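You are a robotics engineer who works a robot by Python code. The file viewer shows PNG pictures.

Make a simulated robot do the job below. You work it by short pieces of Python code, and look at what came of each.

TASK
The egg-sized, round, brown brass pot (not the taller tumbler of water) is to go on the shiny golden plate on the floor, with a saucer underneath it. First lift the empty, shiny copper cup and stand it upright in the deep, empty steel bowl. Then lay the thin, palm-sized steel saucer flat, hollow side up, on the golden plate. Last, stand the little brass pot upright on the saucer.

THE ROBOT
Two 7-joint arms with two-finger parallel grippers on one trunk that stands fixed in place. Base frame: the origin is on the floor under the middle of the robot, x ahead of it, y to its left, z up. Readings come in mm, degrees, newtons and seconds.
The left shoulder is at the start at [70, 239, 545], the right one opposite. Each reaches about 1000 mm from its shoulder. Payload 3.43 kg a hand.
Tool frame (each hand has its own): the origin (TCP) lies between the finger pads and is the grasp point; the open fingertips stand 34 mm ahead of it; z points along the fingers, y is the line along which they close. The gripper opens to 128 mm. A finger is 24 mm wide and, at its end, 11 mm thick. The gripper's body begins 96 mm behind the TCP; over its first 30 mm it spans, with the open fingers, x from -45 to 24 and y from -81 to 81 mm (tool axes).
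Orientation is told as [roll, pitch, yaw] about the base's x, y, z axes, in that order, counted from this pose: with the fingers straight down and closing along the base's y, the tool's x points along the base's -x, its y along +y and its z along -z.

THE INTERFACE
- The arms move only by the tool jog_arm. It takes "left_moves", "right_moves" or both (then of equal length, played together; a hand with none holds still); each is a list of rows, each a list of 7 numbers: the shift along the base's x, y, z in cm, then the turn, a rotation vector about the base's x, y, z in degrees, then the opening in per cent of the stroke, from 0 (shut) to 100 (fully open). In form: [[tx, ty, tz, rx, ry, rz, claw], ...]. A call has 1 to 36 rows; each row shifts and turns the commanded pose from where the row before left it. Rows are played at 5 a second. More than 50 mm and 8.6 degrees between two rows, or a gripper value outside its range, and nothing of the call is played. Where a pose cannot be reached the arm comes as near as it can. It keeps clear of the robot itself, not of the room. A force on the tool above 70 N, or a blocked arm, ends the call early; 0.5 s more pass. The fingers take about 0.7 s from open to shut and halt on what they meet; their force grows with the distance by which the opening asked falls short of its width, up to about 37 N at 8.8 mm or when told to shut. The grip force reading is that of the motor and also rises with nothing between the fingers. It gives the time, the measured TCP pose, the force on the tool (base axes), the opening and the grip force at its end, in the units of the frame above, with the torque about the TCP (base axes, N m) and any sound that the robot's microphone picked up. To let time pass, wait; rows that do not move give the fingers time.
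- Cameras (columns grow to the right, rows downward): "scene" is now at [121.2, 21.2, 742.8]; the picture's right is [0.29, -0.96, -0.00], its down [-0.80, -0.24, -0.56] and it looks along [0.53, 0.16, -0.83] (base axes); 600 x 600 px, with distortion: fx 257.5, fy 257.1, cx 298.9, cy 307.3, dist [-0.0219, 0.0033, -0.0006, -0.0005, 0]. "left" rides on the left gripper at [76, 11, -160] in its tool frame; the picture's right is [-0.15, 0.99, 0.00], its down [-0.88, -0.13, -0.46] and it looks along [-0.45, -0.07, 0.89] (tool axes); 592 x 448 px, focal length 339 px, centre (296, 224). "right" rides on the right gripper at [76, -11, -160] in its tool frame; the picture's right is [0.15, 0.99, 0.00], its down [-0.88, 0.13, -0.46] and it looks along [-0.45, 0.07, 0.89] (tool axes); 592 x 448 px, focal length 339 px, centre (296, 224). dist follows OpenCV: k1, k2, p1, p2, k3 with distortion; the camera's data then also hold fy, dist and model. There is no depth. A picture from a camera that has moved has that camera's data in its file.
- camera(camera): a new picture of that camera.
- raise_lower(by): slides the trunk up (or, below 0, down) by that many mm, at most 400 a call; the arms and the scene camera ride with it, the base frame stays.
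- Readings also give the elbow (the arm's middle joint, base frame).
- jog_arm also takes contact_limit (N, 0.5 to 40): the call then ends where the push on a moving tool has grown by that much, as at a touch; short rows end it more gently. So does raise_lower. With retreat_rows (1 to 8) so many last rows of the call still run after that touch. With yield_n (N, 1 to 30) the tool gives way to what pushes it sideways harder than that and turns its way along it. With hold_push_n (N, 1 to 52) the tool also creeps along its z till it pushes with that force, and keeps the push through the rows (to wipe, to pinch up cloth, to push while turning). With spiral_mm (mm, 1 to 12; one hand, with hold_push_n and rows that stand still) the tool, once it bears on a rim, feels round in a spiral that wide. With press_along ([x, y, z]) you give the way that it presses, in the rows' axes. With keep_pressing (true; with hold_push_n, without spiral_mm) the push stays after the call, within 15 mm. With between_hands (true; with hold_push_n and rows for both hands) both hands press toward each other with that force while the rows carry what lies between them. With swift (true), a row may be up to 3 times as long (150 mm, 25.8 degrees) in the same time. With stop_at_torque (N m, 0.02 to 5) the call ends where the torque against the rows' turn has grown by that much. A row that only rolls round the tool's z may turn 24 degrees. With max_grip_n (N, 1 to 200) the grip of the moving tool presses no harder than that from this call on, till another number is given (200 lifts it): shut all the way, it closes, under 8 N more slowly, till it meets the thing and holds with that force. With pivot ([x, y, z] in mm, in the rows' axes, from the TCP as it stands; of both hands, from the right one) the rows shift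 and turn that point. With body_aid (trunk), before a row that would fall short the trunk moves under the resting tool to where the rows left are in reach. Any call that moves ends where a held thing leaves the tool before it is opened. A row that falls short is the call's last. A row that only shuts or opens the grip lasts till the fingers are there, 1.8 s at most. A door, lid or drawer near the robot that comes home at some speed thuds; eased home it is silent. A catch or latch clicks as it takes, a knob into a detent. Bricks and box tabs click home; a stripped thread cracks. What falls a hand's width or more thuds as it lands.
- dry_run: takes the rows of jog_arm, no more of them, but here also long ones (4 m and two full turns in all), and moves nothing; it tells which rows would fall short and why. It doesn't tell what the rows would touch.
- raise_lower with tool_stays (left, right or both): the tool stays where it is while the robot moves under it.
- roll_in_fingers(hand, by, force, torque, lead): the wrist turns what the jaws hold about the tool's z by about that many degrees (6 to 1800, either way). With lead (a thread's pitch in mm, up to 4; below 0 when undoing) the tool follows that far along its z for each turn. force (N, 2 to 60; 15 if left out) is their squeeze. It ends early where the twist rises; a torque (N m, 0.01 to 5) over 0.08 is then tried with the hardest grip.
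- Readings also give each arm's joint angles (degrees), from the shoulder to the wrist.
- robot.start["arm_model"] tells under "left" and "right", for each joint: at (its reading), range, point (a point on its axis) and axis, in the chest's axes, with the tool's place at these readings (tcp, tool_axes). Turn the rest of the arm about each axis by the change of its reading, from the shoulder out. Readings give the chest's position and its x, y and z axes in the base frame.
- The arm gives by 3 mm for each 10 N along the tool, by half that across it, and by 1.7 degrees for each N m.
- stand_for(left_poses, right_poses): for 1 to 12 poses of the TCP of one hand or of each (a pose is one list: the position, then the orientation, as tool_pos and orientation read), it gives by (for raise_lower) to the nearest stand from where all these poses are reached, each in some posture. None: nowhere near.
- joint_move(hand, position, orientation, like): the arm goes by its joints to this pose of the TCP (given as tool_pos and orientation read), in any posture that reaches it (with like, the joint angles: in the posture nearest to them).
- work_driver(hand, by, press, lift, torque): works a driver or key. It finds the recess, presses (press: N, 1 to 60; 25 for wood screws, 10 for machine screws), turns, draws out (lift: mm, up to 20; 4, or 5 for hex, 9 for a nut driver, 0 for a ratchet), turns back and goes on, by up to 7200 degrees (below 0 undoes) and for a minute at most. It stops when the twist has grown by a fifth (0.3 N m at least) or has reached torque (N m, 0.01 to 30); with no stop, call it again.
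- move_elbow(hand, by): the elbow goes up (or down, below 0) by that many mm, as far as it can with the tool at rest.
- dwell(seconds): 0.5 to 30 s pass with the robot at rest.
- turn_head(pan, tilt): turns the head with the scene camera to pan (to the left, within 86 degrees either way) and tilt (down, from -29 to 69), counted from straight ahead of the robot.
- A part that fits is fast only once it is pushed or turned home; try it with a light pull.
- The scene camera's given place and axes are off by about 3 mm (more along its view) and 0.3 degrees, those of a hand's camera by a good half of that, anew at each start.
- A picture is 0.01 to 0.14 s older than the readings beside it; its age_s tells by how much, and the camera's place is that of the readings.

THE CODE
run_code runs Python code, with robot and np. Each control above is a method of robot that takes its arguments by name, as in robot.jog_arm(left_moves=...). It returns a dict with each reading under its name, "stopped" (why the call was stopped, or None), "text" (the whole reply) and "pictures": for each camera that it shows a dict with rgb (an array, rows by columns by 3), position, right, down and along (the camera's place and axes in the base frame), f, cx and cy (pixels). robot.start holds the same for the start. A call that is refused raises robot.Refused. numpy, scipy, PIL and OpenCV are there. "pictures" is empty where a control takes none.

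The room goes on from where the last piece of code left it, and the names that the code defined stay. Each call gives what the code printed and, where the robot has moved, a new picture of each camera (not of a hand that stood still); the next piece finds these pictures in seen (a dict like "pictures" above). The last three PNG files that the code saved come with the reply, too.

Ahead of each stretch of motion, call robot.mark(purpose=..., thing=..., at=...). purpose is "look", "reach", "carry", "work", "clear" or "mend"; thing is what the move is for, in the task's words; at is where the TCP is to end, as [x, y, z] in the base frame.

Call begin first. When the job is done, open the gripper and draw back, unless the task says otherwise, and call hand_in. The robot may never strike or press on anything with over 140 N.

Request:
begin()

```text
The code runs in /workdir/runs/start0.
clock: 0.0
left_tool_pos: [470.4, 325.5, 294.8]
left_orientation: [0.0, 0.1, 0.1]
left_force: [0.0, -0.5, -0.5]
left_wrist_torque: [0.03, 0.0, -0.01]
left_finger_gap: 128.0
left_grip_force: 0.0
left_joint angles: [52.6, 56.0, -43.5, 126.8, 81.5, -112.7, 60.8]
left_elbow: [288.0, 580.9, 404.1]
right_tool_pos: [708.2, -139.2, 356.4]
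right_orientation: [0.0, 0.1, 0.0]
right_force: [-0.5, -0.2, -0.6]
right_wrist_torque: [0.02, -0.02, -0.03]
right_finger_gap: 127.9
right_grip_force: 0.0
right_joint angles: [88.5, 23.7, -78.8, 76.0, -94.1, 99.8, -128.2]
right_elbow: [475.7, -383.0, 539.7]
trunk travel left (down, up): [-25.0, 915.0]
chest position: [2.2, 1.1, 543.9]
chest axes: [[1.0, 0.0004, -0.0042], [-0.0004, 1.0, -0.0009], [0.0042, 0.0009, 1.0]]
head pan, tilt: [16.8, 56.0]
at 0 s; pictures: scene, right, left
```

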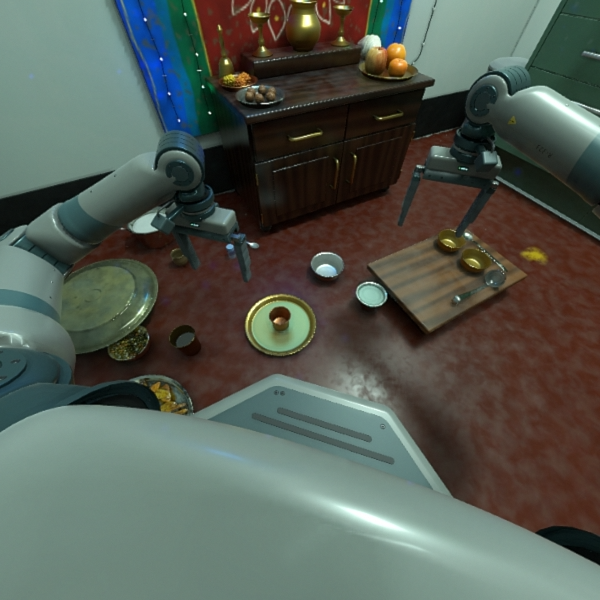

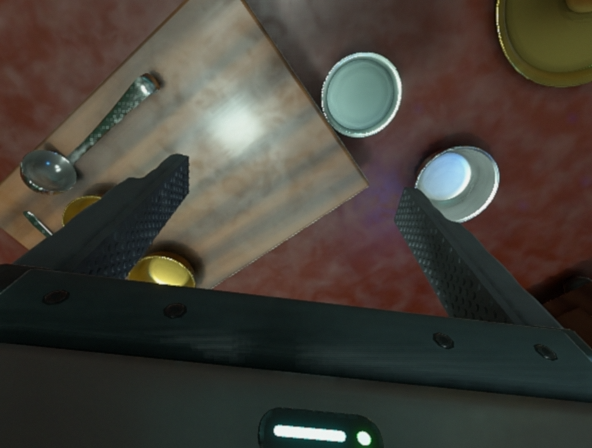

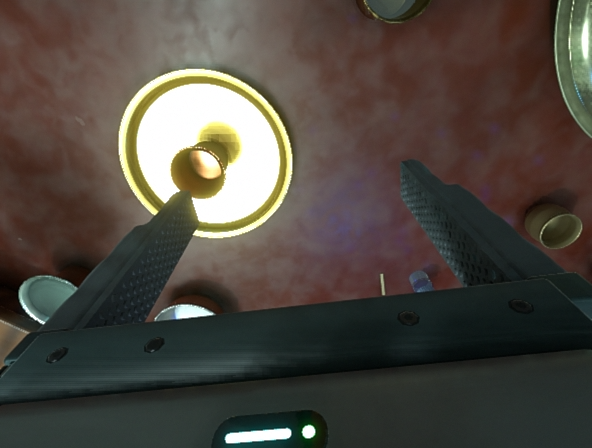

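```python
from PIL import Image
import cv2, pickle
S=robot.start
print(S.keys())
P0=S['pictures']
for k,v in P0.items():
    print(k,{a:(b if a!='rgb' else b.shape) for a,b in v.items()})
def crop(p,box,s,name):
    im=Image.fromarray(p['rgb']).crop(box); im=im.resize((im.width*s,im.height*s),Image.BICUBIC); im.save(name)
crop(P0['scene'],(110,190,410,390),4,'a.png')
crop(P0['left'],(0,0,592,448),2,'b.png')
crop(P0['right'],(0,0,592,448),2,'c.png')
print(S['arm_model'])
```

```text
dict_keys(['stopped', 'text', 'clock', 'left_tool_pos', 'left_orientation', 'left_force', 'left_wrist_torque', 'left_finger_gap', 'left_grip_force', 'left_joint angles', 'left_elbow', 'right_tool_pos', 'right_orientation', 'right_force', 'right_wrist_torque', 'right_finger_gap', 'right_grip_force', 'right_joint angles', 'right_elbow', 'trunk travel left (down, up)', 'chest position', 'chest axes', 'head pan, tilt', 'pictures', 'arm_model'])
scene {'position': array([121.2,  21.2, 742.8]), 'right': array([ 2.894e-01, -9.572e-01, -4.000e-04]), 'down': array([-0.7959, -0.2404, -0.5557]), 'along': array([ 0.5318,  0.1611, -0.8314]), 'f': 257.5, 'cx': 298.9, 'cy': 307.3, 'fy': 257.1, 'dist': array([-0.0219,  0.0033, -0.0006, -0.0005,  0.    ]), 'model': 'radial', 'age_s': 0.108, 'rgb': (600, 600, 3)}
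right {'position': array([ 632.3, -151. ,  516.1]), 'right': array([-1.485e-01,  9.889e-01, -1.000e-04]), 'down': array([0.8808, 0.1324, 0.4544]), 'along': array([ 0.4495,  0.0674, -0.8908]), 'f': 338.7, 'cx': 296.0, 'cy': 224.0, 'age_s': 0.116, 'rgb': (448, 592, 3)}
left {'position': array([396. , 337. , 453.9]), 'right': array([ 0.1458,  0.9894, -0.0017]), 'down': array([ 0.881 , -0.1291,  0.455 ]), 'along': array([ 0.4499, -0.0679, -0.8905]), 'f': 338.7, 'cx': 296.0, 'cy': 224.0, 'age_s': 0.118, 'rgb': (448, 592, 3)}
{'left': {'at': [52.62, 55.99, -43.5, 126.84, 81.47, -112.73, 60.83], 'range': [[-66.0, 170.0], [-23.0, 147.0], [-147.0, 147.0], [2.0, 144.0], [-164.0, 164.0], [-115.0, 115.0], [-172.0, 172.0]], 'point': [[67.7, 162.8, 0.8], [67.7, 239.0, 0.9], [125.0, 345.5, -42.5], [287.9, 581.6, -135.9], [365.2, 509.0, -98.2], [467.5, 324.6, -9.2], [467.9, 324.7, -64.2]], 'axis': [[0.0, -1.0, -0.0009], [0.6037, -0.0007, 0.7972], [-0.4459, -0.8292, 0.337], [0.0639, -0.405, -0.9121], [-0.4471, 0.8055, -0.389], [-0.8729, -0.4879, -0.007], [-0.0075, -0.001, 1.0]], 'slides': [False, False, False, False, False, False, False], 'tcp': [469.3, 324.8, -245.2], 'tool_axes': [[-1.0, -0.0005, -0.0075], [-0.0005, 1.0, 0.001], [0.0075, 0.001, -1.0]]}, 'right': {'at': [88.49, 23.67, -78.83, 76.04, -94.07, 99.79, -128.15], 'range': [[-66.0, 170.0], [-23.0, 147.0], [-147.0, 147.0], [2.0, 144.0], [-164.0, 164.0], [-115.0, 115.0], [-172.0, 172.0]], 'point': [[67.7, -163.8, 0.5], [67.7, -239.9, 0.4], [185.4, -291.5, -2.2], [473.0, -382.6, -2.3], [564.2, -318.9, 14.4], [703.2, -141.5, 54.5], [703.6, -141.4, -0.5]], 'axis': [[0.0, -1.0, -0.0009], [-0.0221, 0.0009, -0.9998], [0.9157, -0.4014, -0.0206], [-0.056, -0.1782, 0.9824], [0.6072, 0.775, 0.1752], [-0.7866, 0.6174, -0.0052], [0.0073, 0.0009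, -1.0]], 'slides': [False, False, False, False, False, False, False], 'tcp': [704.9, -141.3, -181.5], 'tool_axes': [[-1.0, -0.0004, -0.0073], [-0.0004, 1.0, 0.0009], [0.0073, 0.0009, -1.0]]}}
at 0 s; pictures: a.png, b.png, c.png
```

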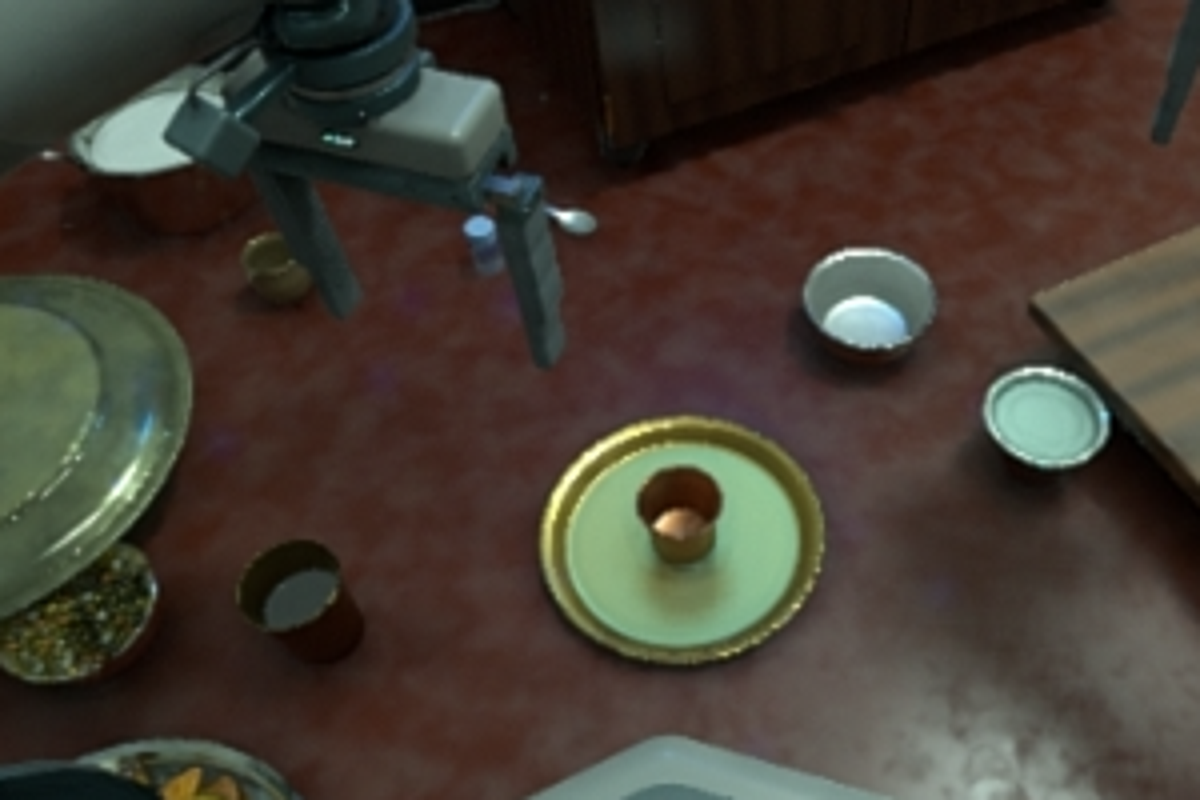

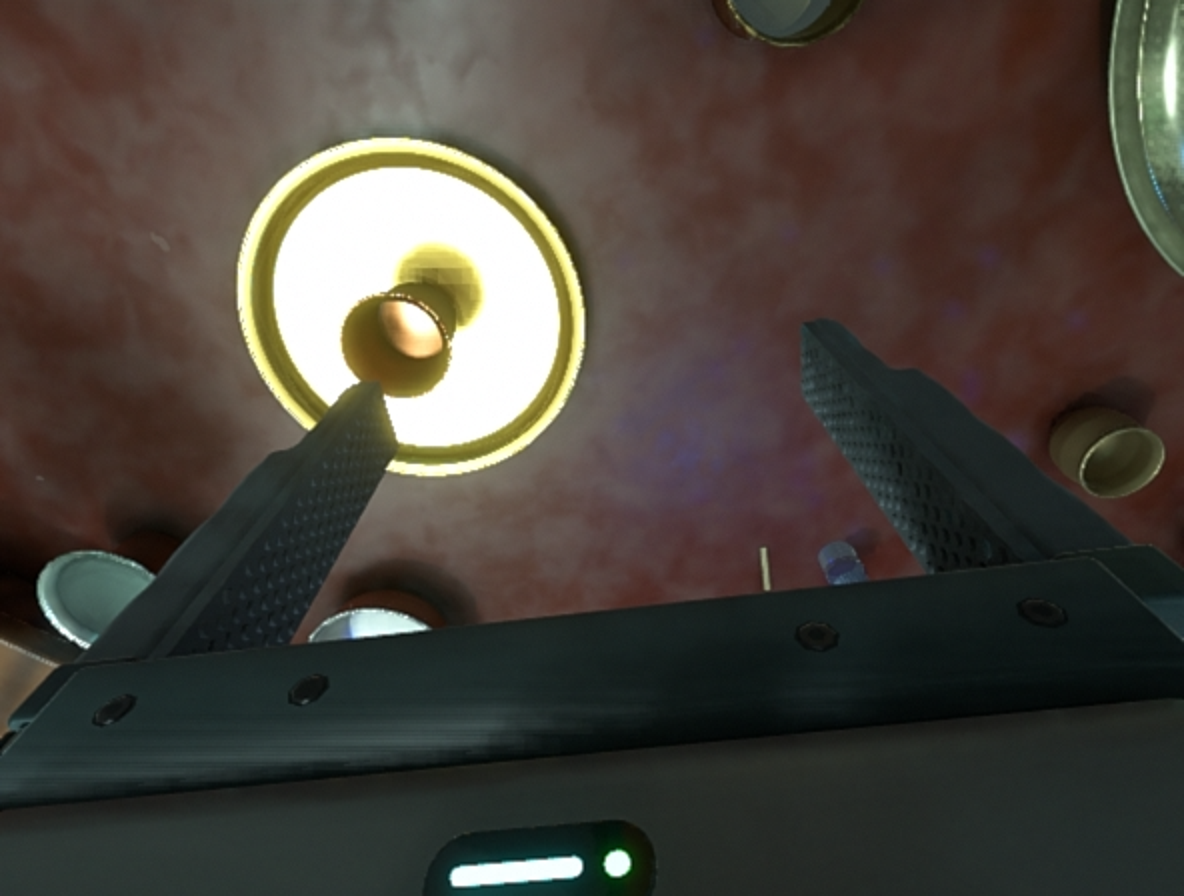

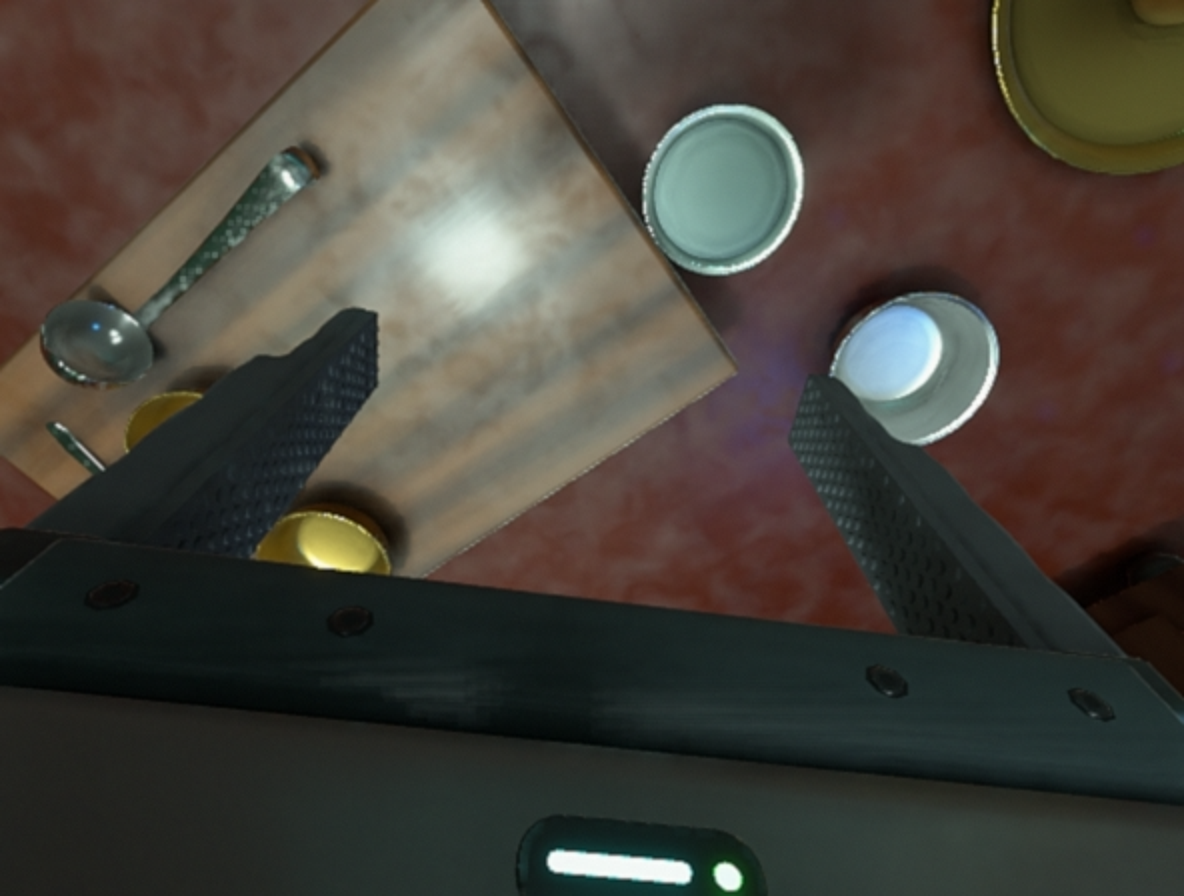

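```python
def ray(p,u,v):
    fx=p['f']; fy=p.get('fy',fx)
    if 'dist' in p:
        K=np.array([[fx,0,p['cx']],[0,fy,p['cy']],[0,0,1]])
        x,y=cv2.undistortPoints(np.array([[[u,v]]],float),K,np.array(p['dist']))[0,0]
    else: x,y=(u-p['cx'])/fx,(v-p['cy'])/fy
    d=x*np.array(p['right'])+y*np.array(p['down'])+np.array(p['along'])
    return np.array(p['position'],float),d/np.linalg.norm(d)
def onz(p,u,v,z):
    o,d=ray(p,u,v); return o+d*(z-o[2])/d[2]
def proj(p,X):
    X=np.atleast_2d(X)-np.array(p['position'])
    x=X@p['right']/(X@p['along']); y=X@p['down']/(X@p['along'])
    if 'dist' in p:
        k1,k2,p1,p2,k3=p['dist']; r=x*x+y*y; g=1+k1*r+k2*r*r+k3*r**3
        x,y=x*g+2*p1*x*y+p2*(r+2*x*x), y*g+p1*(r+2*y*y)+2*p2*x*y
    return np.c_[p['cx']+p['f']*x,p['cy']+p.get('fy',p['f'])*y]
def tri(obs):
    A=np.zeros((3,3));b=np.zeros(3);R=[]
    for p,u,v in obs:
        o,d=ray(p,u,v);M=np.eye(3)-np.outer(d,d);A+=M;b+=M@o;R.append((o,M))
    X=np.linalg.solve(A,b);return X,[round(np.linalg.norm(M@(X-o)),1) for o,M in R]
def tile(items,name,size=480,cols=3,gamma=0.7):
    ims=[]
    for p,(cx,cy),h in items:
        a=(255*(p['rgb']/255.)**gamma).astype(np.uint8)
        ims.append(Image.fromarray(a).crop((cx-h,cy-h,cx+h,cy+h)).resize((size,size),Image.BICUBIC))
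    rows=(len(ims)+cols-1)//cols
    W=Image.new('RGB',(size*cols,size*rows))
    for i,im in enumerate(ims): W.paste(im,((i%cols)*size,(i//cols)*size))
    W.save(name)
sc,L0,R0=P0['scene'],P0['left'],P0['right']
tile([(sc,(371,297),30),(R0,(361,95),60),(L0,(55,297),60),(sc,(327,267),30),(R0,(457,182),60),(L0,(190,310),60)],'a.png')
tile([(sc,(280,320),30),(L0,(203,162),48),(R0,(540,40),60),(sc,(180,257),24),(L0,(553,222),40),(sc,(185,340),30)],'b.png')
print('saucer',tri([(sc,371.5,294),(R0,361.5,94.5)]))
print('bowl',tri([(sc,327.5,265),(R0,457.5,184.5)]))
print('cup',tri([(sc,280,315.5),(L0,198.5,172)]))
print('plate',tri([(sc,280.7,325),(L0,205.5,153.5)]))
print('pot',tri([(sc,178,254),(L0,561,231)]))
```

```text
saucer (array([668.34533627, -61.87451395,  70.5360302 ]), [np.float64(2.2), np.float64(2.2)])
bowl (array([769.04091019, 108.12213153,  51.55084178]), [np.float64(1.5), np.float64(1.5)])
cup (array([508.31217593, 200.70651752,  62.89432352]), [np.float64(1.3), np.float64(1.3)])
plate (array([499.83888   , 199.60963848,  15.97232569]), [np.float64(2.9), np.float64(2.9)])
pot (array([647.6818351 , 642.12314474,  71.78825263]), [np.float64(0.6), np.float64(0.6)])
at 0 s; pictures: a.png, b.png
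```

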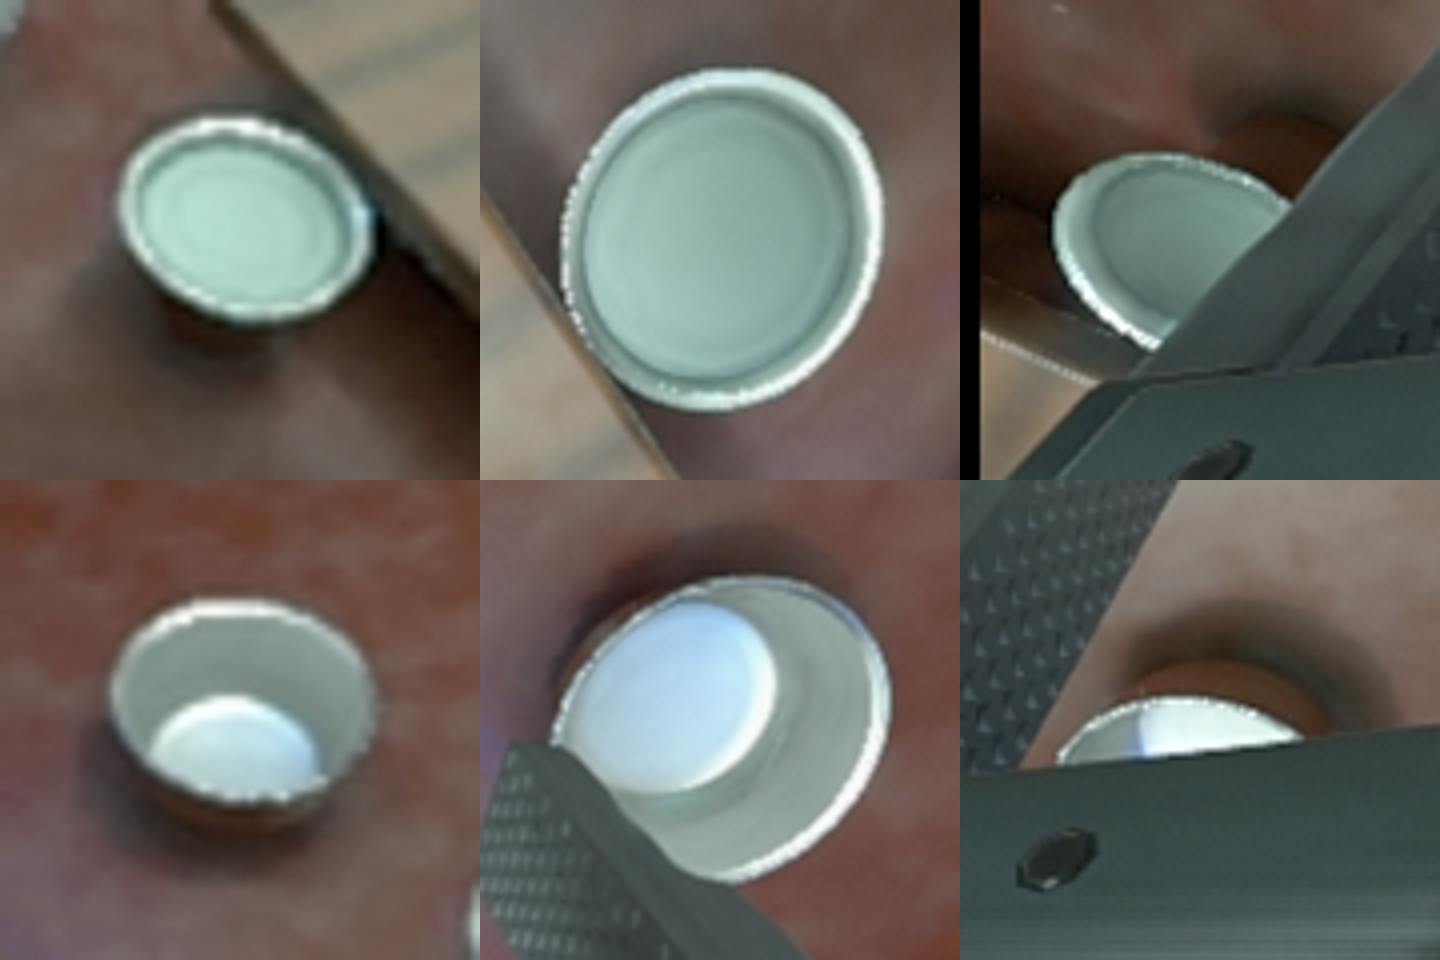

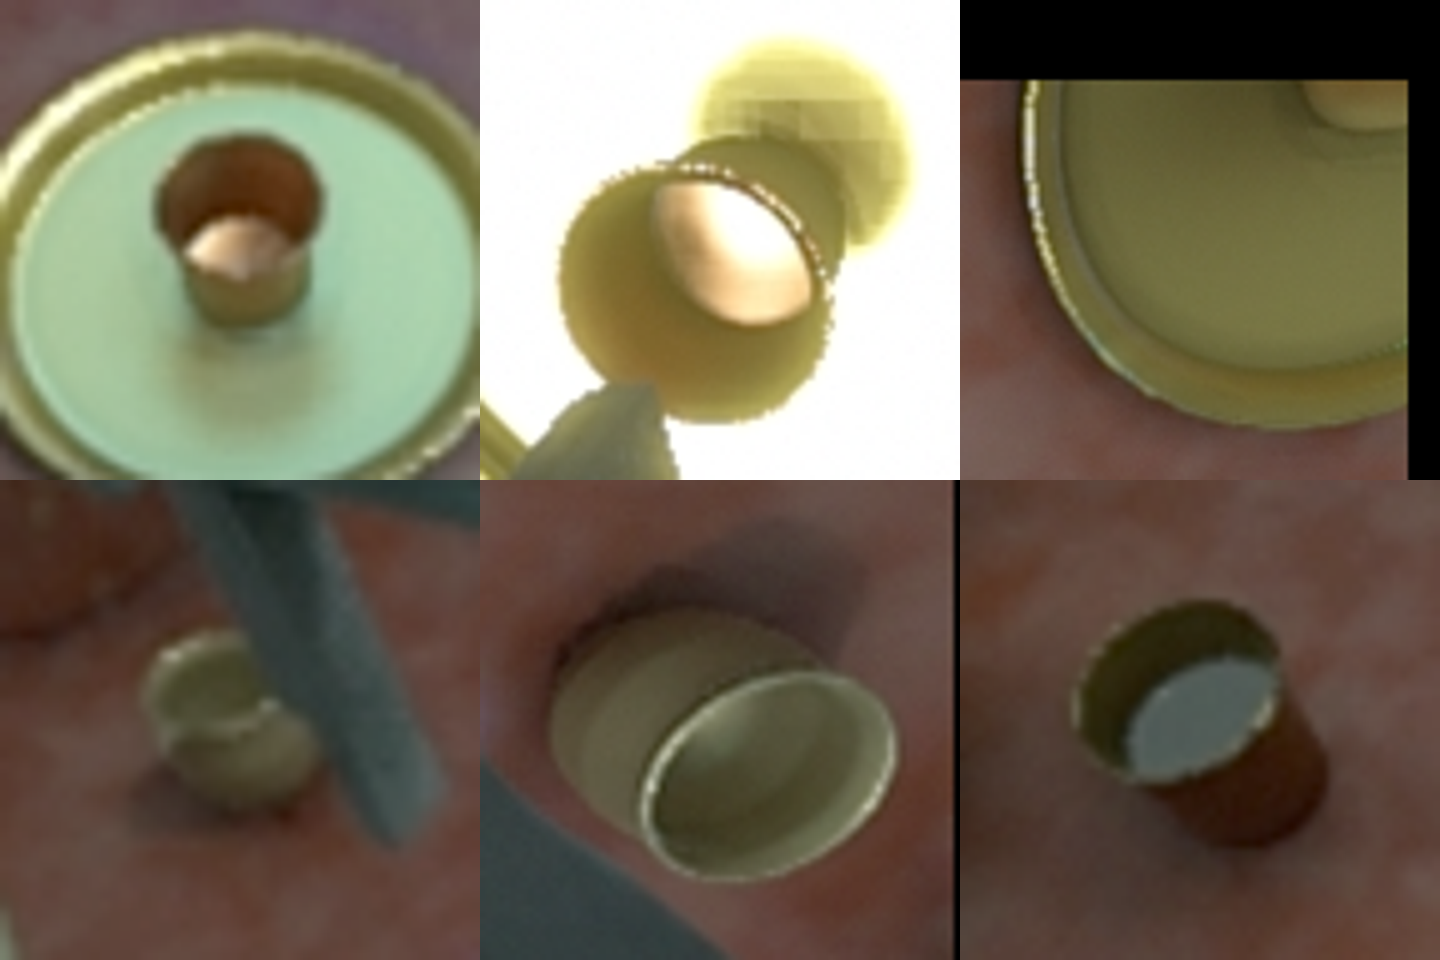

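```python
from scipy.optimize import least_squares
def T(c,h,i,pts,size=480,cols=3):
    ox,oy=(i%cols)*size,(i//cols)*size
    return [(c[0]-h+(x-ox)*2*h/size,c[1]-h+(y-oy)*2*h/size) for x,y in pts]
th=np.linspace(0,2*np.pi,720)
def circ(c): return np.c_[c[0]+c[3]*np.cos(th),c[1]+c[3]*np.sin(th),np.full(len(th),c[2])]
def fitc(obs,c0,fixz=None):
    def res(c):
        c=c.copy()
        if fixz is not None:c[2]=fixz
        r=[]
        for p,pts in obs:
            for u,v in pts:
                X=onz(p,u,v,c[2]); 
                e=X[:2]-c[:2]; Y=np.r_[c[:2]+e/np.linalg.norm(e)*c[3],c[2]]
                t=np.r_[-e[1],e[0],0]/np.linalg.norm(e)
                a,b=proj(p,np.array([Y,Y+t])); tt=(b-a)/np.linalg.norm(b-a)
                r.append((u-a[0])*tt[1]-(v-a[1])*tt[0])
        return np.array(r)
    s=least_squares(res,np.array(c0,float)); 
    if fixz is not None:s.x[2]=fixz
    return s.x.round(1),np.sqrt(np.mean(s.fun**2)).round(2)
sa=[(sc,T((371,297),30,0,[(118,205),(150,140),(230,115),(320,140),(378,225),(350,295),(270,326),(170,292)])),
    (R0,T((361,95),60,1,[(560,260),(590,160),(660,88),(740,68),(830,100),(884,215),(850,325),(780,393),(700,411),(610,375)])),
    (L0,T((55,297),60,2,[(1053,230),(1085,175),(1160,152),(1250,178),(1080,295),(1140,342)]))]
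print('saucer',fitc(sa,[668,-62,70,48]),fitc(sa[1:],[668,-62,70,48]))
bo=[(sc,T((327,267),30,3,[(110,695),(145,628),(235,597),(330,622),(377,705),(340,778),(255,804),(150,768)])),
    (R0,T((457,182),60,4,[(553,735),(600,650),(680,592),(760,576),(850,610),(891,700),(860,800),(800,860),(735,884)])),
    (L0,T((190,310),60,5,[(1058,760),(1100,718),(1180,695),(1250,708),(1300,738)]))]
print('bowl',fitc(bo,[769,108,52,55]),fitc(bo[1:],[769,108,52,55]))
cu=[(sc,T((280,320),30,0,[(155,205),(180,152),(243,131),(305,155),(327,205),(300,255),(243,274),(185,257)])),
    (L0,T((203,162),48,1,[(558,285),(590,205),(680,163),(770,195),(833,300),(800,390),(720,423),(590,365)]))]
print('cup',fitc(cu,[508,200,63,28]))
po=[(sc,T((180,257),24,3,[(141,695),(165,648),(215,630),(160,730),(215,737),(270,708)])),
    (L0,T((553,222),40,4,[(641,810),(670,735),(740,685),(815,671),(875,695),(897,750),(860,828),(790,872),(725,882),(665,860)]))]
print('pot',fitc(po,[647,642,70,28]))
pl=[(sc,[(110+x/4,190+y/4) for x,y in [(540,545),(580,460),(683,416),(785,455),(825,535),(785,625),(680,665),(580,628)]]),
    (L0,[(x/2,y/2) for x,y in [(237,285),(280,185),(395,138),(520,185),(585,315),(545,425),(435,476),(290,415)]]),
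    (R0,T((540,40),60,2,[(1024,90),(1025,200),(1060,305),(1140,390),(1270,430),(1400,405)]))]
print('plate',fitc(pl,[500,200,16,110]),fitc(pl[1:],[500,200,16,110]))
pli=[(L0,[(x/2,y/2) for x,y in [(273,300),(310,208),(405,167),(510,210),(561,320),(525,405),(435,446)]]),
     (sc,[(110+x/4,190+y/4) for x,y in [(567,545),(600,475),(683,442),(765,472),(800,540),(765,615),(680,647),(600,617)]]),
    (R0,T((540,40),60,2,[(1062,100),(1075,210),(1140,310),(1280,368),(1400,345)]))]
print('plate inner',fitc(pli,[500,200,3,90]))
tu=[(sc,T((185,340),30,5,[(1072,715),(1110,635),(1205,600),(1280,660),(1250,745),(1150,785)])),(L0,[(x/2,y/2) for x,y in [(728,5),(750,35),(790,46),(830,35),(860,3)]])]
print('tumbler',fitc(tu,[370,480,90,33]))
# bottoms
print('cup bottom',fitc([(L0,T((203,162),48,1,[(678,158),(720,138),(760,134),(810,152),(843,210)])),(sc,T((280,320),30,0,[(184,285),(205,315),(247,326),(290,313),(310,285)]))],[508,200,3,22],fixz=3))
print('bowl inner bottom',fitc([(R0,T((457,182),60,4,[(690,602),(750,625),(778,685),(740,760),(650,794)])),(sc,T((327,267),30,3,[(150,752),(185,710),(235,696),(295,716),(322,765)]))],[769,108,3,35]))
print('saucer inner',fitc([(R0,T((361,95),60,1,[(585,260),(620,160),(730,95),(820,130),(852,220),(810,325),(700,382),(615,345)]))],[668,-62,60,40],fixz=62))
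for z in (0,10): print(onz(L0,*T((55,297),60,2,[(1290,115)])[0],z),onz(sc,*T((371,297),30,0,[(215,350)])[0],z))
print('board corner',tri([(sc,110+1030/4,190+300/4),(R0,368.5,186)]))
```

```text
saucer (array([671.2, -62.1,  65. ,  50.6]), np.float64(0.68)) (array([671. , -62.2,  64.7,  50.4]), np.float64(0.45))
bowl (array([774.6, 109.2,  48.5,  61.8]), np.float64(0.53)) (array([774.4, 109.3,  48.2,  61.6]), np.float64(0.43))
cup (array([509.3, 200.7,  63.5,  32.7]), np.float64(0.37))
pot (array([639.1, 629.5,  87.5,  24.9]), np.float64(0.61))
plate (array([509.9, 198.8,  13.6, 114.4]), np.float64(0.84)) (array([509.9, 198.5,  13.2, 114.3]), np.float64(0.85))
plate inner (array([509.2, 200. ,   2.3,  96.1]), np.float64(0.97))
tumbler (array([349.6, 435.7,  89.1,  37.1]), np.float64(0.69))
cup bottom (array([508.9, 201.1,   3. ,  25.4]), np.float64(0.64))
bowl inner bottom (array([772.7, 107.9,   8.6,  39.6]), np.float64(0.52))
saucer inner (array([670.2, -63. ,  62. ,  42.2]), np.float64(0.92))
[648.97557549 -56.31490894   0.        ] [651.28645736 -66.49389783   0.        ]
[643.40219863 -47.64967632  10.        ] [644.15012918 -65.31331224  10.        ]
board corner (array([779.29966206, -28.64188895,  84.01608625]), [np.float64(1.2), np.float64(1.2)])
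at 0 s; pictures: none, as the robot has not moved
```

```python
from scipy.spatial.transform import Rotation as Rot, Slerp
from scipy.interpolate import PchipInterpolator
state=dict(S)
def upd(r):
    for k,v in r.items():
        if k not in('pictures',): state[k]=v
    return r
def RO(o): return Rot.from_euler('xyz',o,degrees=True)
def plan(hand,wps,g0,n=None,vmax=36,wmax=6.5,start=None):
    # wps: list of (pos, ori, claw); smooth path, eased at both ends
    p0,o0=(state[hand+'_tool_pos'],state[hand+'_orientation']) if start is None else start
    W=np.array([np.r_[p0,o0,g0]]+[np.r_[p,o,g] for p,o,g in wps],float)
    d=np.maximum(np.linalg.norm(np.diff(W[:,:3],axis=0),axis=1)/vmax,np.linalg.norm(np.diff(W[:,3:6],axis=0),axis=1)/wmax)
    d=np.maximum(d,0.3); s=np.r_[0,np.cumsum(d)]
    f=PchipInterpolator(s,W,axis=0)
    if n is None: n=int(np.ceil(s[-1]*1.15))+2
    v=np.minimum(1,np.minimum((np.arange(n)+0.7)/2.5,(n-np.arange(n)-0.4)/3.0)); u=np.r_[0,np.cumsum(v)]/v.sum()*s[-1]
    Q=f(np.clip(u,0,s[-1])); rows=[]
    for a,b in zip(Q[:-1],Q[1:]):
        rv=(RO(b[3:6])*RO(a[3:6]).inv()).as_rotvec(degrees=True)
        rows.append([*((b[:3]-a[:3])/10).round(3),*rv.round(3),float(np.clip(b[6],0,100))])
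    return [[float(x) for x in r] for r in rows]
def legs(hand,poses):
    p,o=np.array(state[hand+'_tool_pos']),state[hand+'_orientation'];rows=[]
    for q,oo in poses:
        rows.append([*((np.array(q)-p)/10),*(RO(oo)*RO(o).inv()).as_rotvec(degrees=True),100]);p=np.array(q);o=oo
    return [[float(x) for x in r] for r in rows]
print('cab',onz(sc,266,229,0),onz(sc,387,191,0))
print('board',onz(sc,367.5,265,84),onz(sc,427,332,84),onz(R0,243,0,84),onz(R0,368.5,186,84))
print('bottle',tri([(sc,230,247.5),(L0,421,282)]),'bigplate',onz(sc,158,285,60),onz(sc,130,259,60), 'whitepot',onz(sc,150,222,100))
for pit in (0,-12):
    print(robot.dry_run(left_moves=legs('left',[([509,201,150],[0,pit,0]),([509,201,70],[0,pit,0]),([509,201,150],[0,pit,0]),([774,109,150],[0,pit,0]),([774,109,70],[0,pit,0]),([774,109,180],[0,pit,0]),([660,655,180],[0,0,30]),([660,655,40],[0,0,30]),([660,655,150],[0,0,30]),([509,200,150],[0,0,0]),([509,200,50],[0,0,0])]))['text'])
for yw in (-55,35):
    print(robot.dry_run(right_moves=legs('right',[([671,-62,180],[0,0,yw]),([671,-62,92],[0,0,yw]),([671,-62,150],[0,0,yw]),([509,200,130],[0,0,yw]),([509,200,40],[0,0,yw])]))['text'])
```

```text
cab [948.99766661 421.77400191   0.        ] [1396.97939625  -54.92899288    0.        ]
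board [780.32015894 -27.67134135  84.        ] [ 567.36812959 -232.82576246   84.        ] [ 592.48085634 -214.44080714   84.        ] [778.60841572 -29.77403131  84.        ]
bottle (array([699.41867496, 458.32715906,  93.29821016]), [np.float64(10.6), np.float64(10.6)]) bigplate [506.60539179 639.3751955   60.        ] [582.98181637 811.00252669  60.        ] whitepot [747.81247941 817.2889371  100.        ]
every row is in reach
every row is in reach
every row is in reach
every row is in reach
at 0 s; pictures: scene
```

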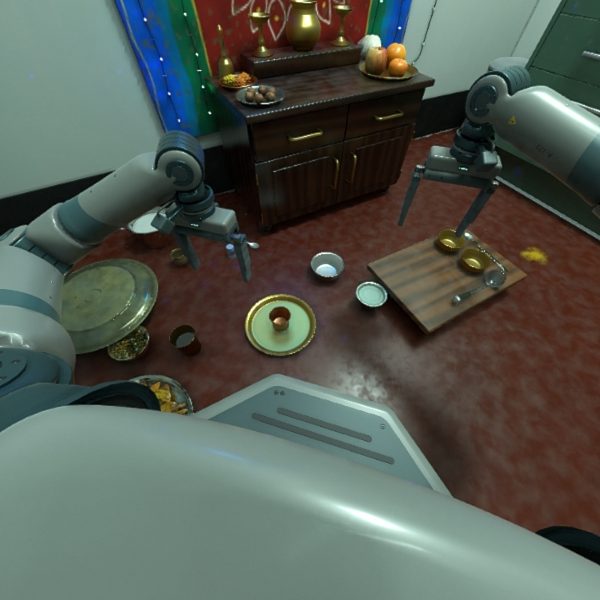

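```python
robot.mark(purpose='reach',thing='copper cup',at=[509,201,70])
rows=plan('left',[([505,215,185],[0,0,0],80),([509,201,135],[0,0,0],74)],100)
r=upd(robot.jog_arm(left_moves=rows)); print(r['text'])
L1=r['pictures'].get('left') or robot.camera(camera='left')['pictures']['left']
def overlay(p,cs,name,s=2,box=None,gamma=0.8):
    a=(255*(p['rgb']/255.)**gamma).astype(np.uint8)
    if box is None: box=(0,0,a.shape[1],a.shape[0])
    im=np.array(Image.fromarray(a).crop(box).resize(((box[2]-box[0])*s,(box[3]-box[1])*s),Image.BICUBIC))
    for c in cs:
        for u,v in proj(p,circ(c))[::10]:
            cv2.circle(im,(int((u-box[0])*s),int((v-box[1])*s)),1,(255,0,255),-1)
    Image.fromarray(im).save(name)
overlay(L1,[[509.3,200.7,63.5,32.7],[509,201,3,25.4],[509.9,198.8,13.6,114.4]],'a.png')
```

```text
clock: 3.2
left_tool_pos: [510.1, 200.2, 135.4]
left_orientation: [0.0, 0.0, 0.1]
left_force: [-0.5, 0.5, -0.6]
left_wrist_torque: [-0.03, 0.01, 0.0]
left_finger_gap: 95.0
left_grip_force: 0.1
left_joint angles: [54.1, 41.4, -70.3, 115.0, 63.6, -95.8, 67.6]
left_elbow: [353.7, 499.7, 352.0]
right_tool_pos: [708.3, -139.4, 356.5]
right_orientation: [-0.1, 0.1, 0.0]
right_force: [-0.3, -0.2, -0.3]
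right_wrist_torque: [0.0, 0.02, -0.02]
right_finger_gap: 127.9
right_grip_force: 0.0
right_joint angles: [88.5, 23.6, -78.9, 76.0, -94.1, 99.8, -128.2]
right_elbow: [475.7, -383.0, 539.7]
left joints allow a turn about the tool's z of: [250.0, -110.0]
trunk travel left (down, up): [-25.0, 915.0]
chest position: [3.2, 0.3, 545.0]
chest axes: [[1.0, 0.0, -0.0044], [0.0, 1.0, -0.0004], [0.0044, 0.0004, 1.0]]
head pan, tilt: [16.8, 56.0]
at 3 s; pictures: scene, left, a.png
```

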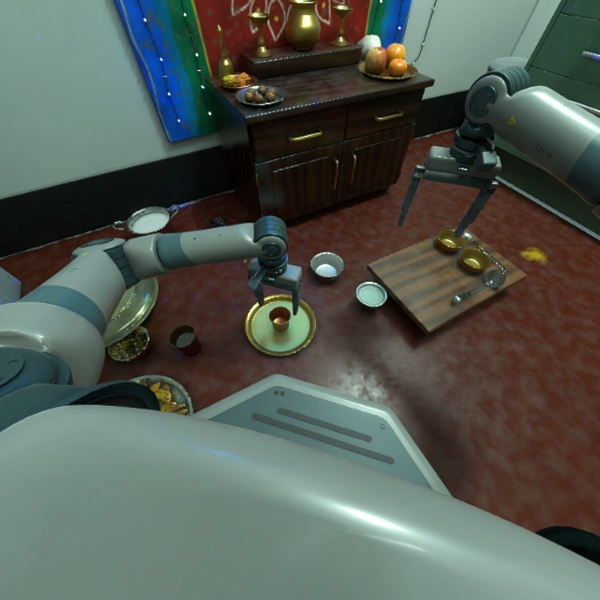

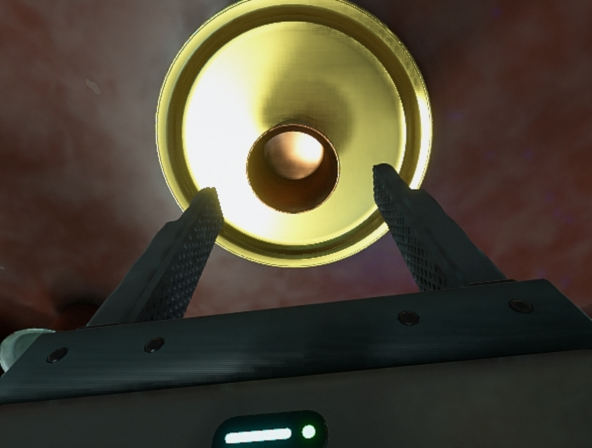

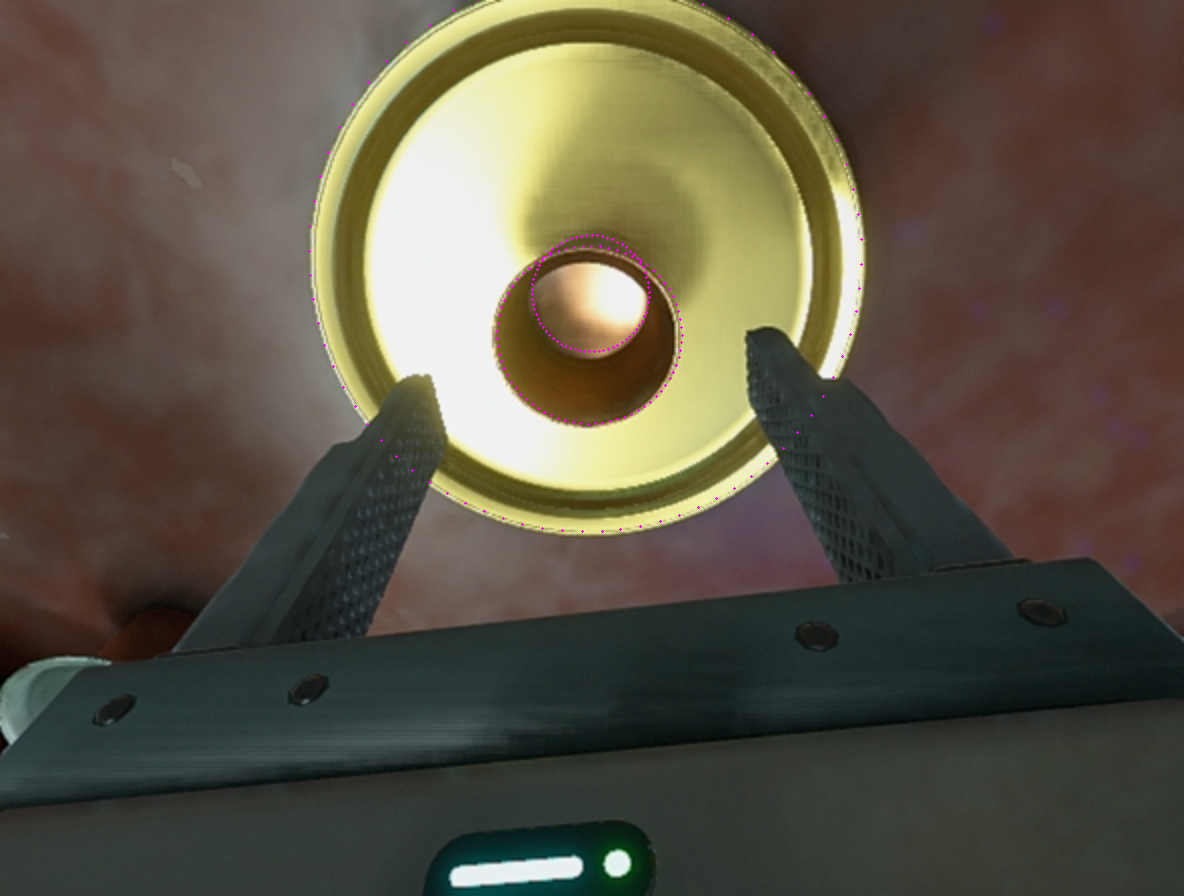

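```python
cu2=cu+[(L1,[(x/2,y/2) for x,y in [(492,338),(517,276),(585,249),(652,274),(679,335),(655,398),(588,427),(520,402)]])]
print(fitc(cu2,[509,200,63,32]),fitc(cu2[1:],[509,200,63,32]))
rows=plan('left',[([510.3,200.2,70],[0,0,0],70)],74,vmax=22)
r=upd(robot.jog_arm(left_moves=rows)); print(r['left_tool_pos'],r['left_force'],r['stopped'])
r=upd(robot.jog_arm(left_moves=[[0,0,0,0,0,0,0]],max_grip_n=15)); print(r['text'])
```

```text
(array([510.7, 199.2,  61. ,  33.3]), np.float64(0.6)) (array([511.3, 198.9,  59. ,  33.6]), np.float64(0.61))
[510.0, 199.3, 70.6] [-0.6, 1.8, 1.0] None
clock: 6.8
left_tool_pos: [509.7, 199.2, 70.7]
left_orientation: [0.0, 0.2, 0.0]
left_force: [0.5, 1.0, 0.8]
left_mean force: [0.01, -0.03, -0.03]
left_wrist_torque: [-0.01, 0.01, 0.0]
left_finger_gap: 67.5
left_grip_force: 13.4
left_joint angles: [49.9, 40.4, -73.5, 109.5, 58.3, -89.4, 64.8]
left_elbow: [340.3, 493.4, 326.4]
right_tool_pos: [708.3, -139.4, 356.5]
right_orientation: [-0.1, 0.1, 0.0]
right_force: [0.1, -0.1, 0.6]
right_mean force: [-0.19, 0.22, -0.14]
right_wrist_torque: [-0.01, -0.04, 0.02]
right_finger_gap: 127.9
right_grip_force: 0.1
right_joint angles: [88.5, 23.6, -78.9, 76.0, -94.1, 99.8, -128.2]
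right_elbow: [475.7, -383.0, 539.7]
left joints allow a turn about the tool's z of: [250.0, -130.0]
trunk travel left (down, up): [-25.0, 915.0]
chest position: [3.2, 0.3, 544.8]
chest axes: [[1.0, 0.0, -0.0044], [0.0, 1.0, -0.0004], [0.0044, 0.0004, 1.0]]
head pan, tilt: [16.8, 56.0]
at 7 s; pictures: scene, left
```

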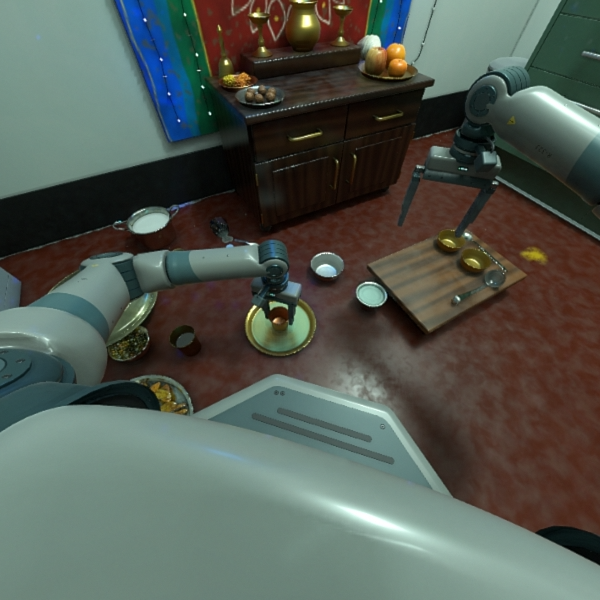

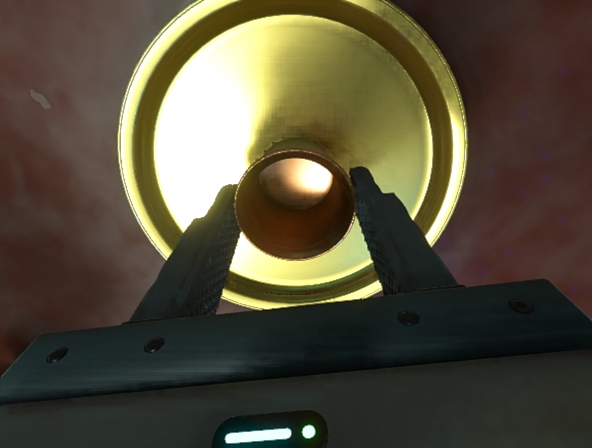

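```python
L2=seen['left']
robot.mark(purpose='carry',thing='copper cup',at=[774,109,71])
rows=plan('left',[([518,197,115],[0,0,0],0),([600,168,160],[0,0,0],0),([720,128,160],[0,0,0],0),([773,109,140],[0,0,0],0)],0,vmax=33)
r=upd(robot.jog_arm(left_moves=rows)); print(r['text'])
L3=robot.camera(camera='left')['pictures']['left']
overlay(L3,[[774.5,109.2,48.5,61.8]],'a.png')
```

```text
clock: 10.2
left_tool_pos: [774.2, 109.7, 138.9]
left_orientation: [0.1, -0.1, -0.5]
left_force: [0.7, 0.4, -0.5]
left_wrist_torque: [0.0, -0.01, 0.02]
left_finger_gap: 66.8
left_grip_force: 14.5
left_joint angles: [70.4, 8.7, -71.2, 45.6, 65.1, -86.8, 34.0]
left_elbow: [478.0, 273.3, 413.0]
right_tool_pos: [708.3, -139.6, 356.4]
right_orientation: [0.0, 0.1, 0.1]
right_force: [-0.1, -0.4, -0.7]
right_wrist_torque: [0.01, -0.01, 0.01]
right_finger_gap: 127.9
right_grip_force: 0.0
right_joint angles: [88.6, 23.6, -78.8, 76.1, -94.0, 99.9, -128.1]
right_elbow: [475.7, -383.0, 539.7]
left joints allow a turn about the tool's z of: [200.0, -140.0]
trunk travel left (down, up): [-25.0, 915.0]
chest position: [2.8, 0.6, 543.7]
chest axes: [[1.0, 0.0, -0.0053], [0.0, 1.0, 0.0003], [0.0053, -0.0003, 1.0]]
head pan, tilt: [16.8, 56.0]
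at 10 s; pictures: scene, left, a.png
```

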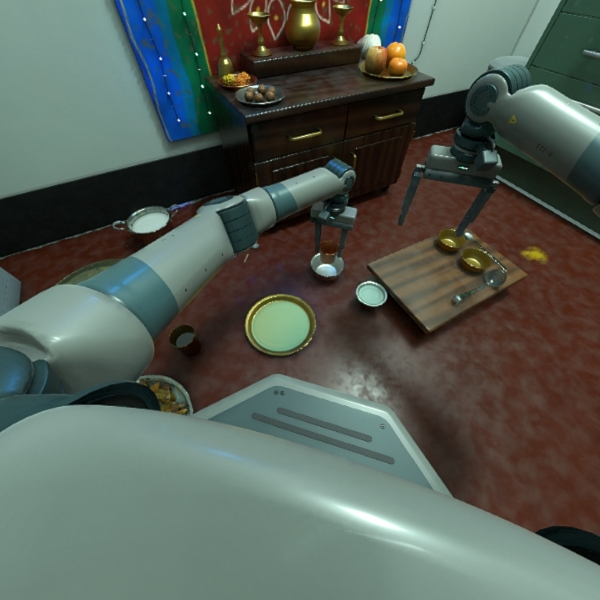

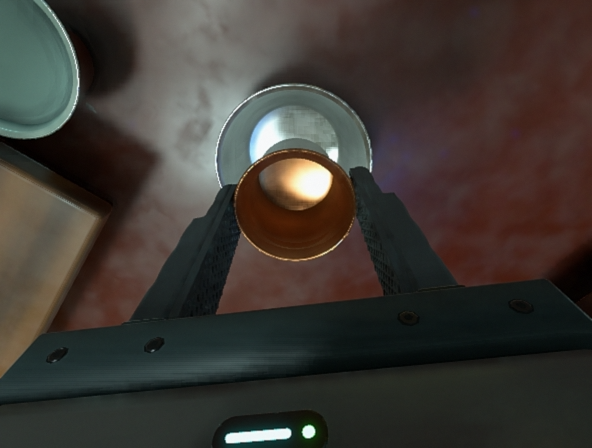

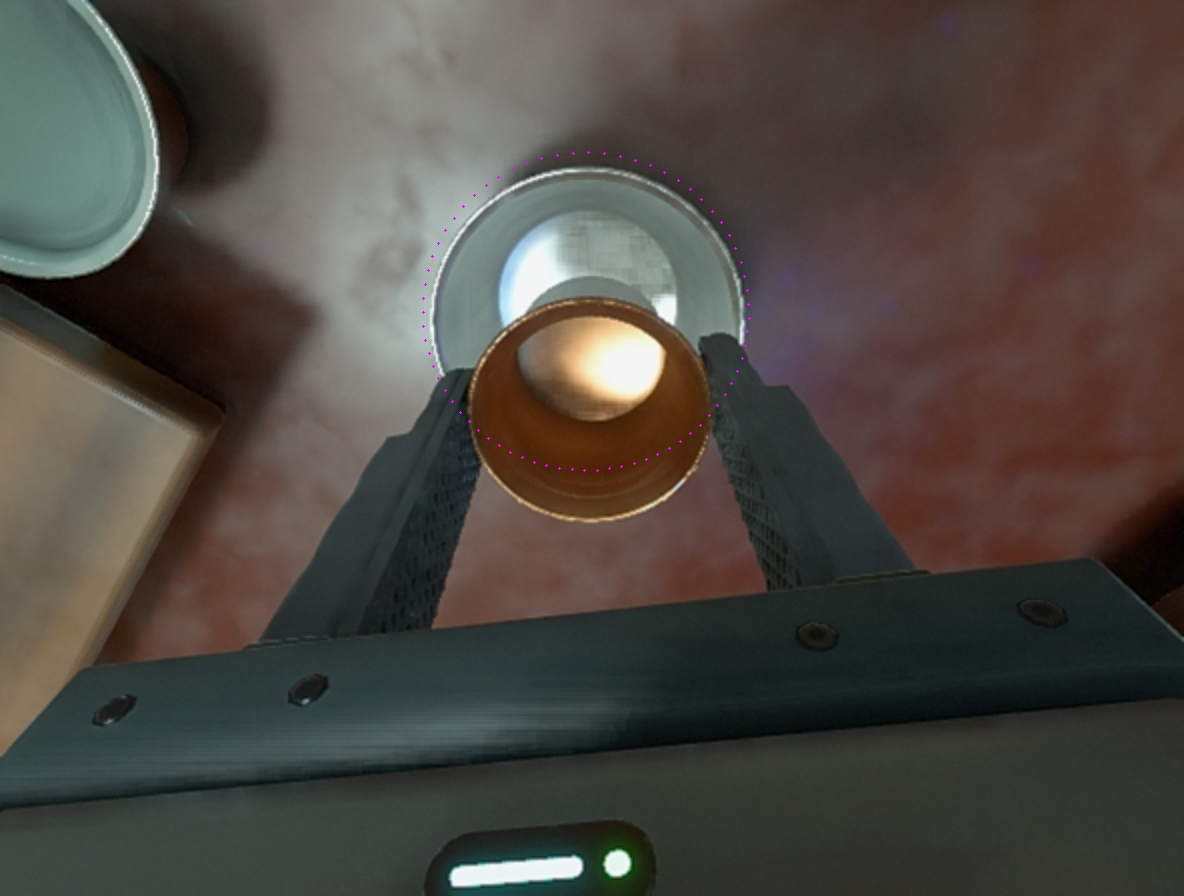

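```python
H=lambda pts:[(x/2,y/2) for x,y in pts]
bo2=bo+[(L3,H([(431,320),(445,252),(500,195),(588,167),(670,190),(728,245),(746,315),(440,368)]))]
print(fitc(bo2,[775,109,48,60]),fitc(bo2[1:],[775,109,48,60]),fitc([bo2[1],bo2[3]],[775,109,48,60]))
for z in (44,48,52): print(fitc([bo2[3]],[775,109,48,60],fixz=z))
print('floor',fitc([(L3,H([(499,295),(520,240),(588,210),(650,233),(678,295)]))],[775,109,3,40],fixz=3))
sa2=sa+[(L3,H([(82,0),(125,55),(152,120),(159,175),(140,235),(100,268),(50,278),(5,271)]))]
print('saucer',fitc(sa2,[671,-62,65,50]),fitc(sa2[1:],[671,-62,65,50]),fitc([sa2[1],sa2[3]],[671,-62,65,50]))
print('corner',tri([(L3,111,208),(R0,368.5,186)]))
print('cup in hand',fitc([(L3,H([(469,410),(500,333),(590,297),(680,333),(711,410),(675,490),(592,522),(505,490)]))],[774,109,128,34],fixz=127.5))
```

```text
(array([777.8, 109.7,  45.4,  61.2]), np.float64(1.23)) (array([777.7, 109.7,  45.2,  61.1]), np.float64(1.37)) (array([777.6, 109.7,  46. ,  60.8]), np.float64(1.39))
(array([779. , 109.5,  44. ,  61.2]), np.float64(0.57))
(array([777.7, 109.7,  48. ,  60.3]), np.float64(0.57))
(array([776.4, 109.9,  52. ,  59.3]), np.float64(0.57))
floor (array([777.1, 109.6,   3. ,  39.7]), np.float64(0.2))
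saucer (array([672.8, -62.8,  64.4,  50.9]), np.float64(1.06)) (array([672.9, -62.9,  64.1,  50.8]), np.float64(1.13)) (array([672.9, -62.8,  64.6,  50.8]), np.float64(1.26))
corner (array([780.78459761, -26.79161659,  72.73994354]), [np.float64(1.6), np.float64(1.6)])
cup in hand (array([775.8, 110.3, 127.5,  34. ]), np.float64(0.44))
at 10 s; pictures: none, as the robot has not moved
```

```python
rows=plan('left',[([775.6,109.2,82],[0,0,0],0)],0,vmax=22)
r=upd(robot.jog_arm(left_moves=rows)); print(r['left_tool_pos'],r['left_force'],r['stopped'])
r=upd(robot.jog_arm(left_moves=[[0,0,-0.25,0,0,0,0]]*7,contact_limit=3)); print(r['text'])
```

```text
[776.2, 107.5, 83.2] [0.5, -0.2, -1.3] None
clock: 13.6
left_tool_pos: [776.3, 109.3, 71.0]
left_orientation: [0.1, -0.1, 0.2]
left_force: [0.0, 0.0, -0.5]
left_wrist_torque: [-0.03, -0.02, -0.01]
left_finger_gap: 66.8
left_grip_force: 13.7
left_joint angles: [66.9, 3.7, -70.9, 32.9, 62.9, -79.4, 28.0]
left_elbow: [469.6, 237.3, 385.8]
right_tool_pos: [706.9, -141.6, 356.8]
right_orientation: [0.0, 0.1, 0.0]
right_force: [-1.4, 0.4, -0.4]
right_wrist_torque: [-0.01, 0.02, 0.0]
right_finger_gap: 127.9
right_grip_force: 0.2
right_joint angles: [88.6, 23.6, -78.8, 76.0, -94.0, 99.9, -128.1]
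right_elbow: [475.7, -383.0, 539.7]
left joints allow a turn about the tool's z of: [200.0, -150.0]
trunk travel left (down, up): [-24.0, 916.0]
chest position: [2.8, 0.6, 543.6]
chest axes: [[1.0, 0.0, -0.0053], [0.0, 1.0, 0.0004], [0.0053, -0.0004, 1.0]]
head pan, tilt: [16.8, 56.0]
stopped in row 7 (left hand): the force on the tool changed by as much as was asked; the commanded pose now lies on the row's line, as far along as the tool got
at 14 s; pictures: scene, left
```

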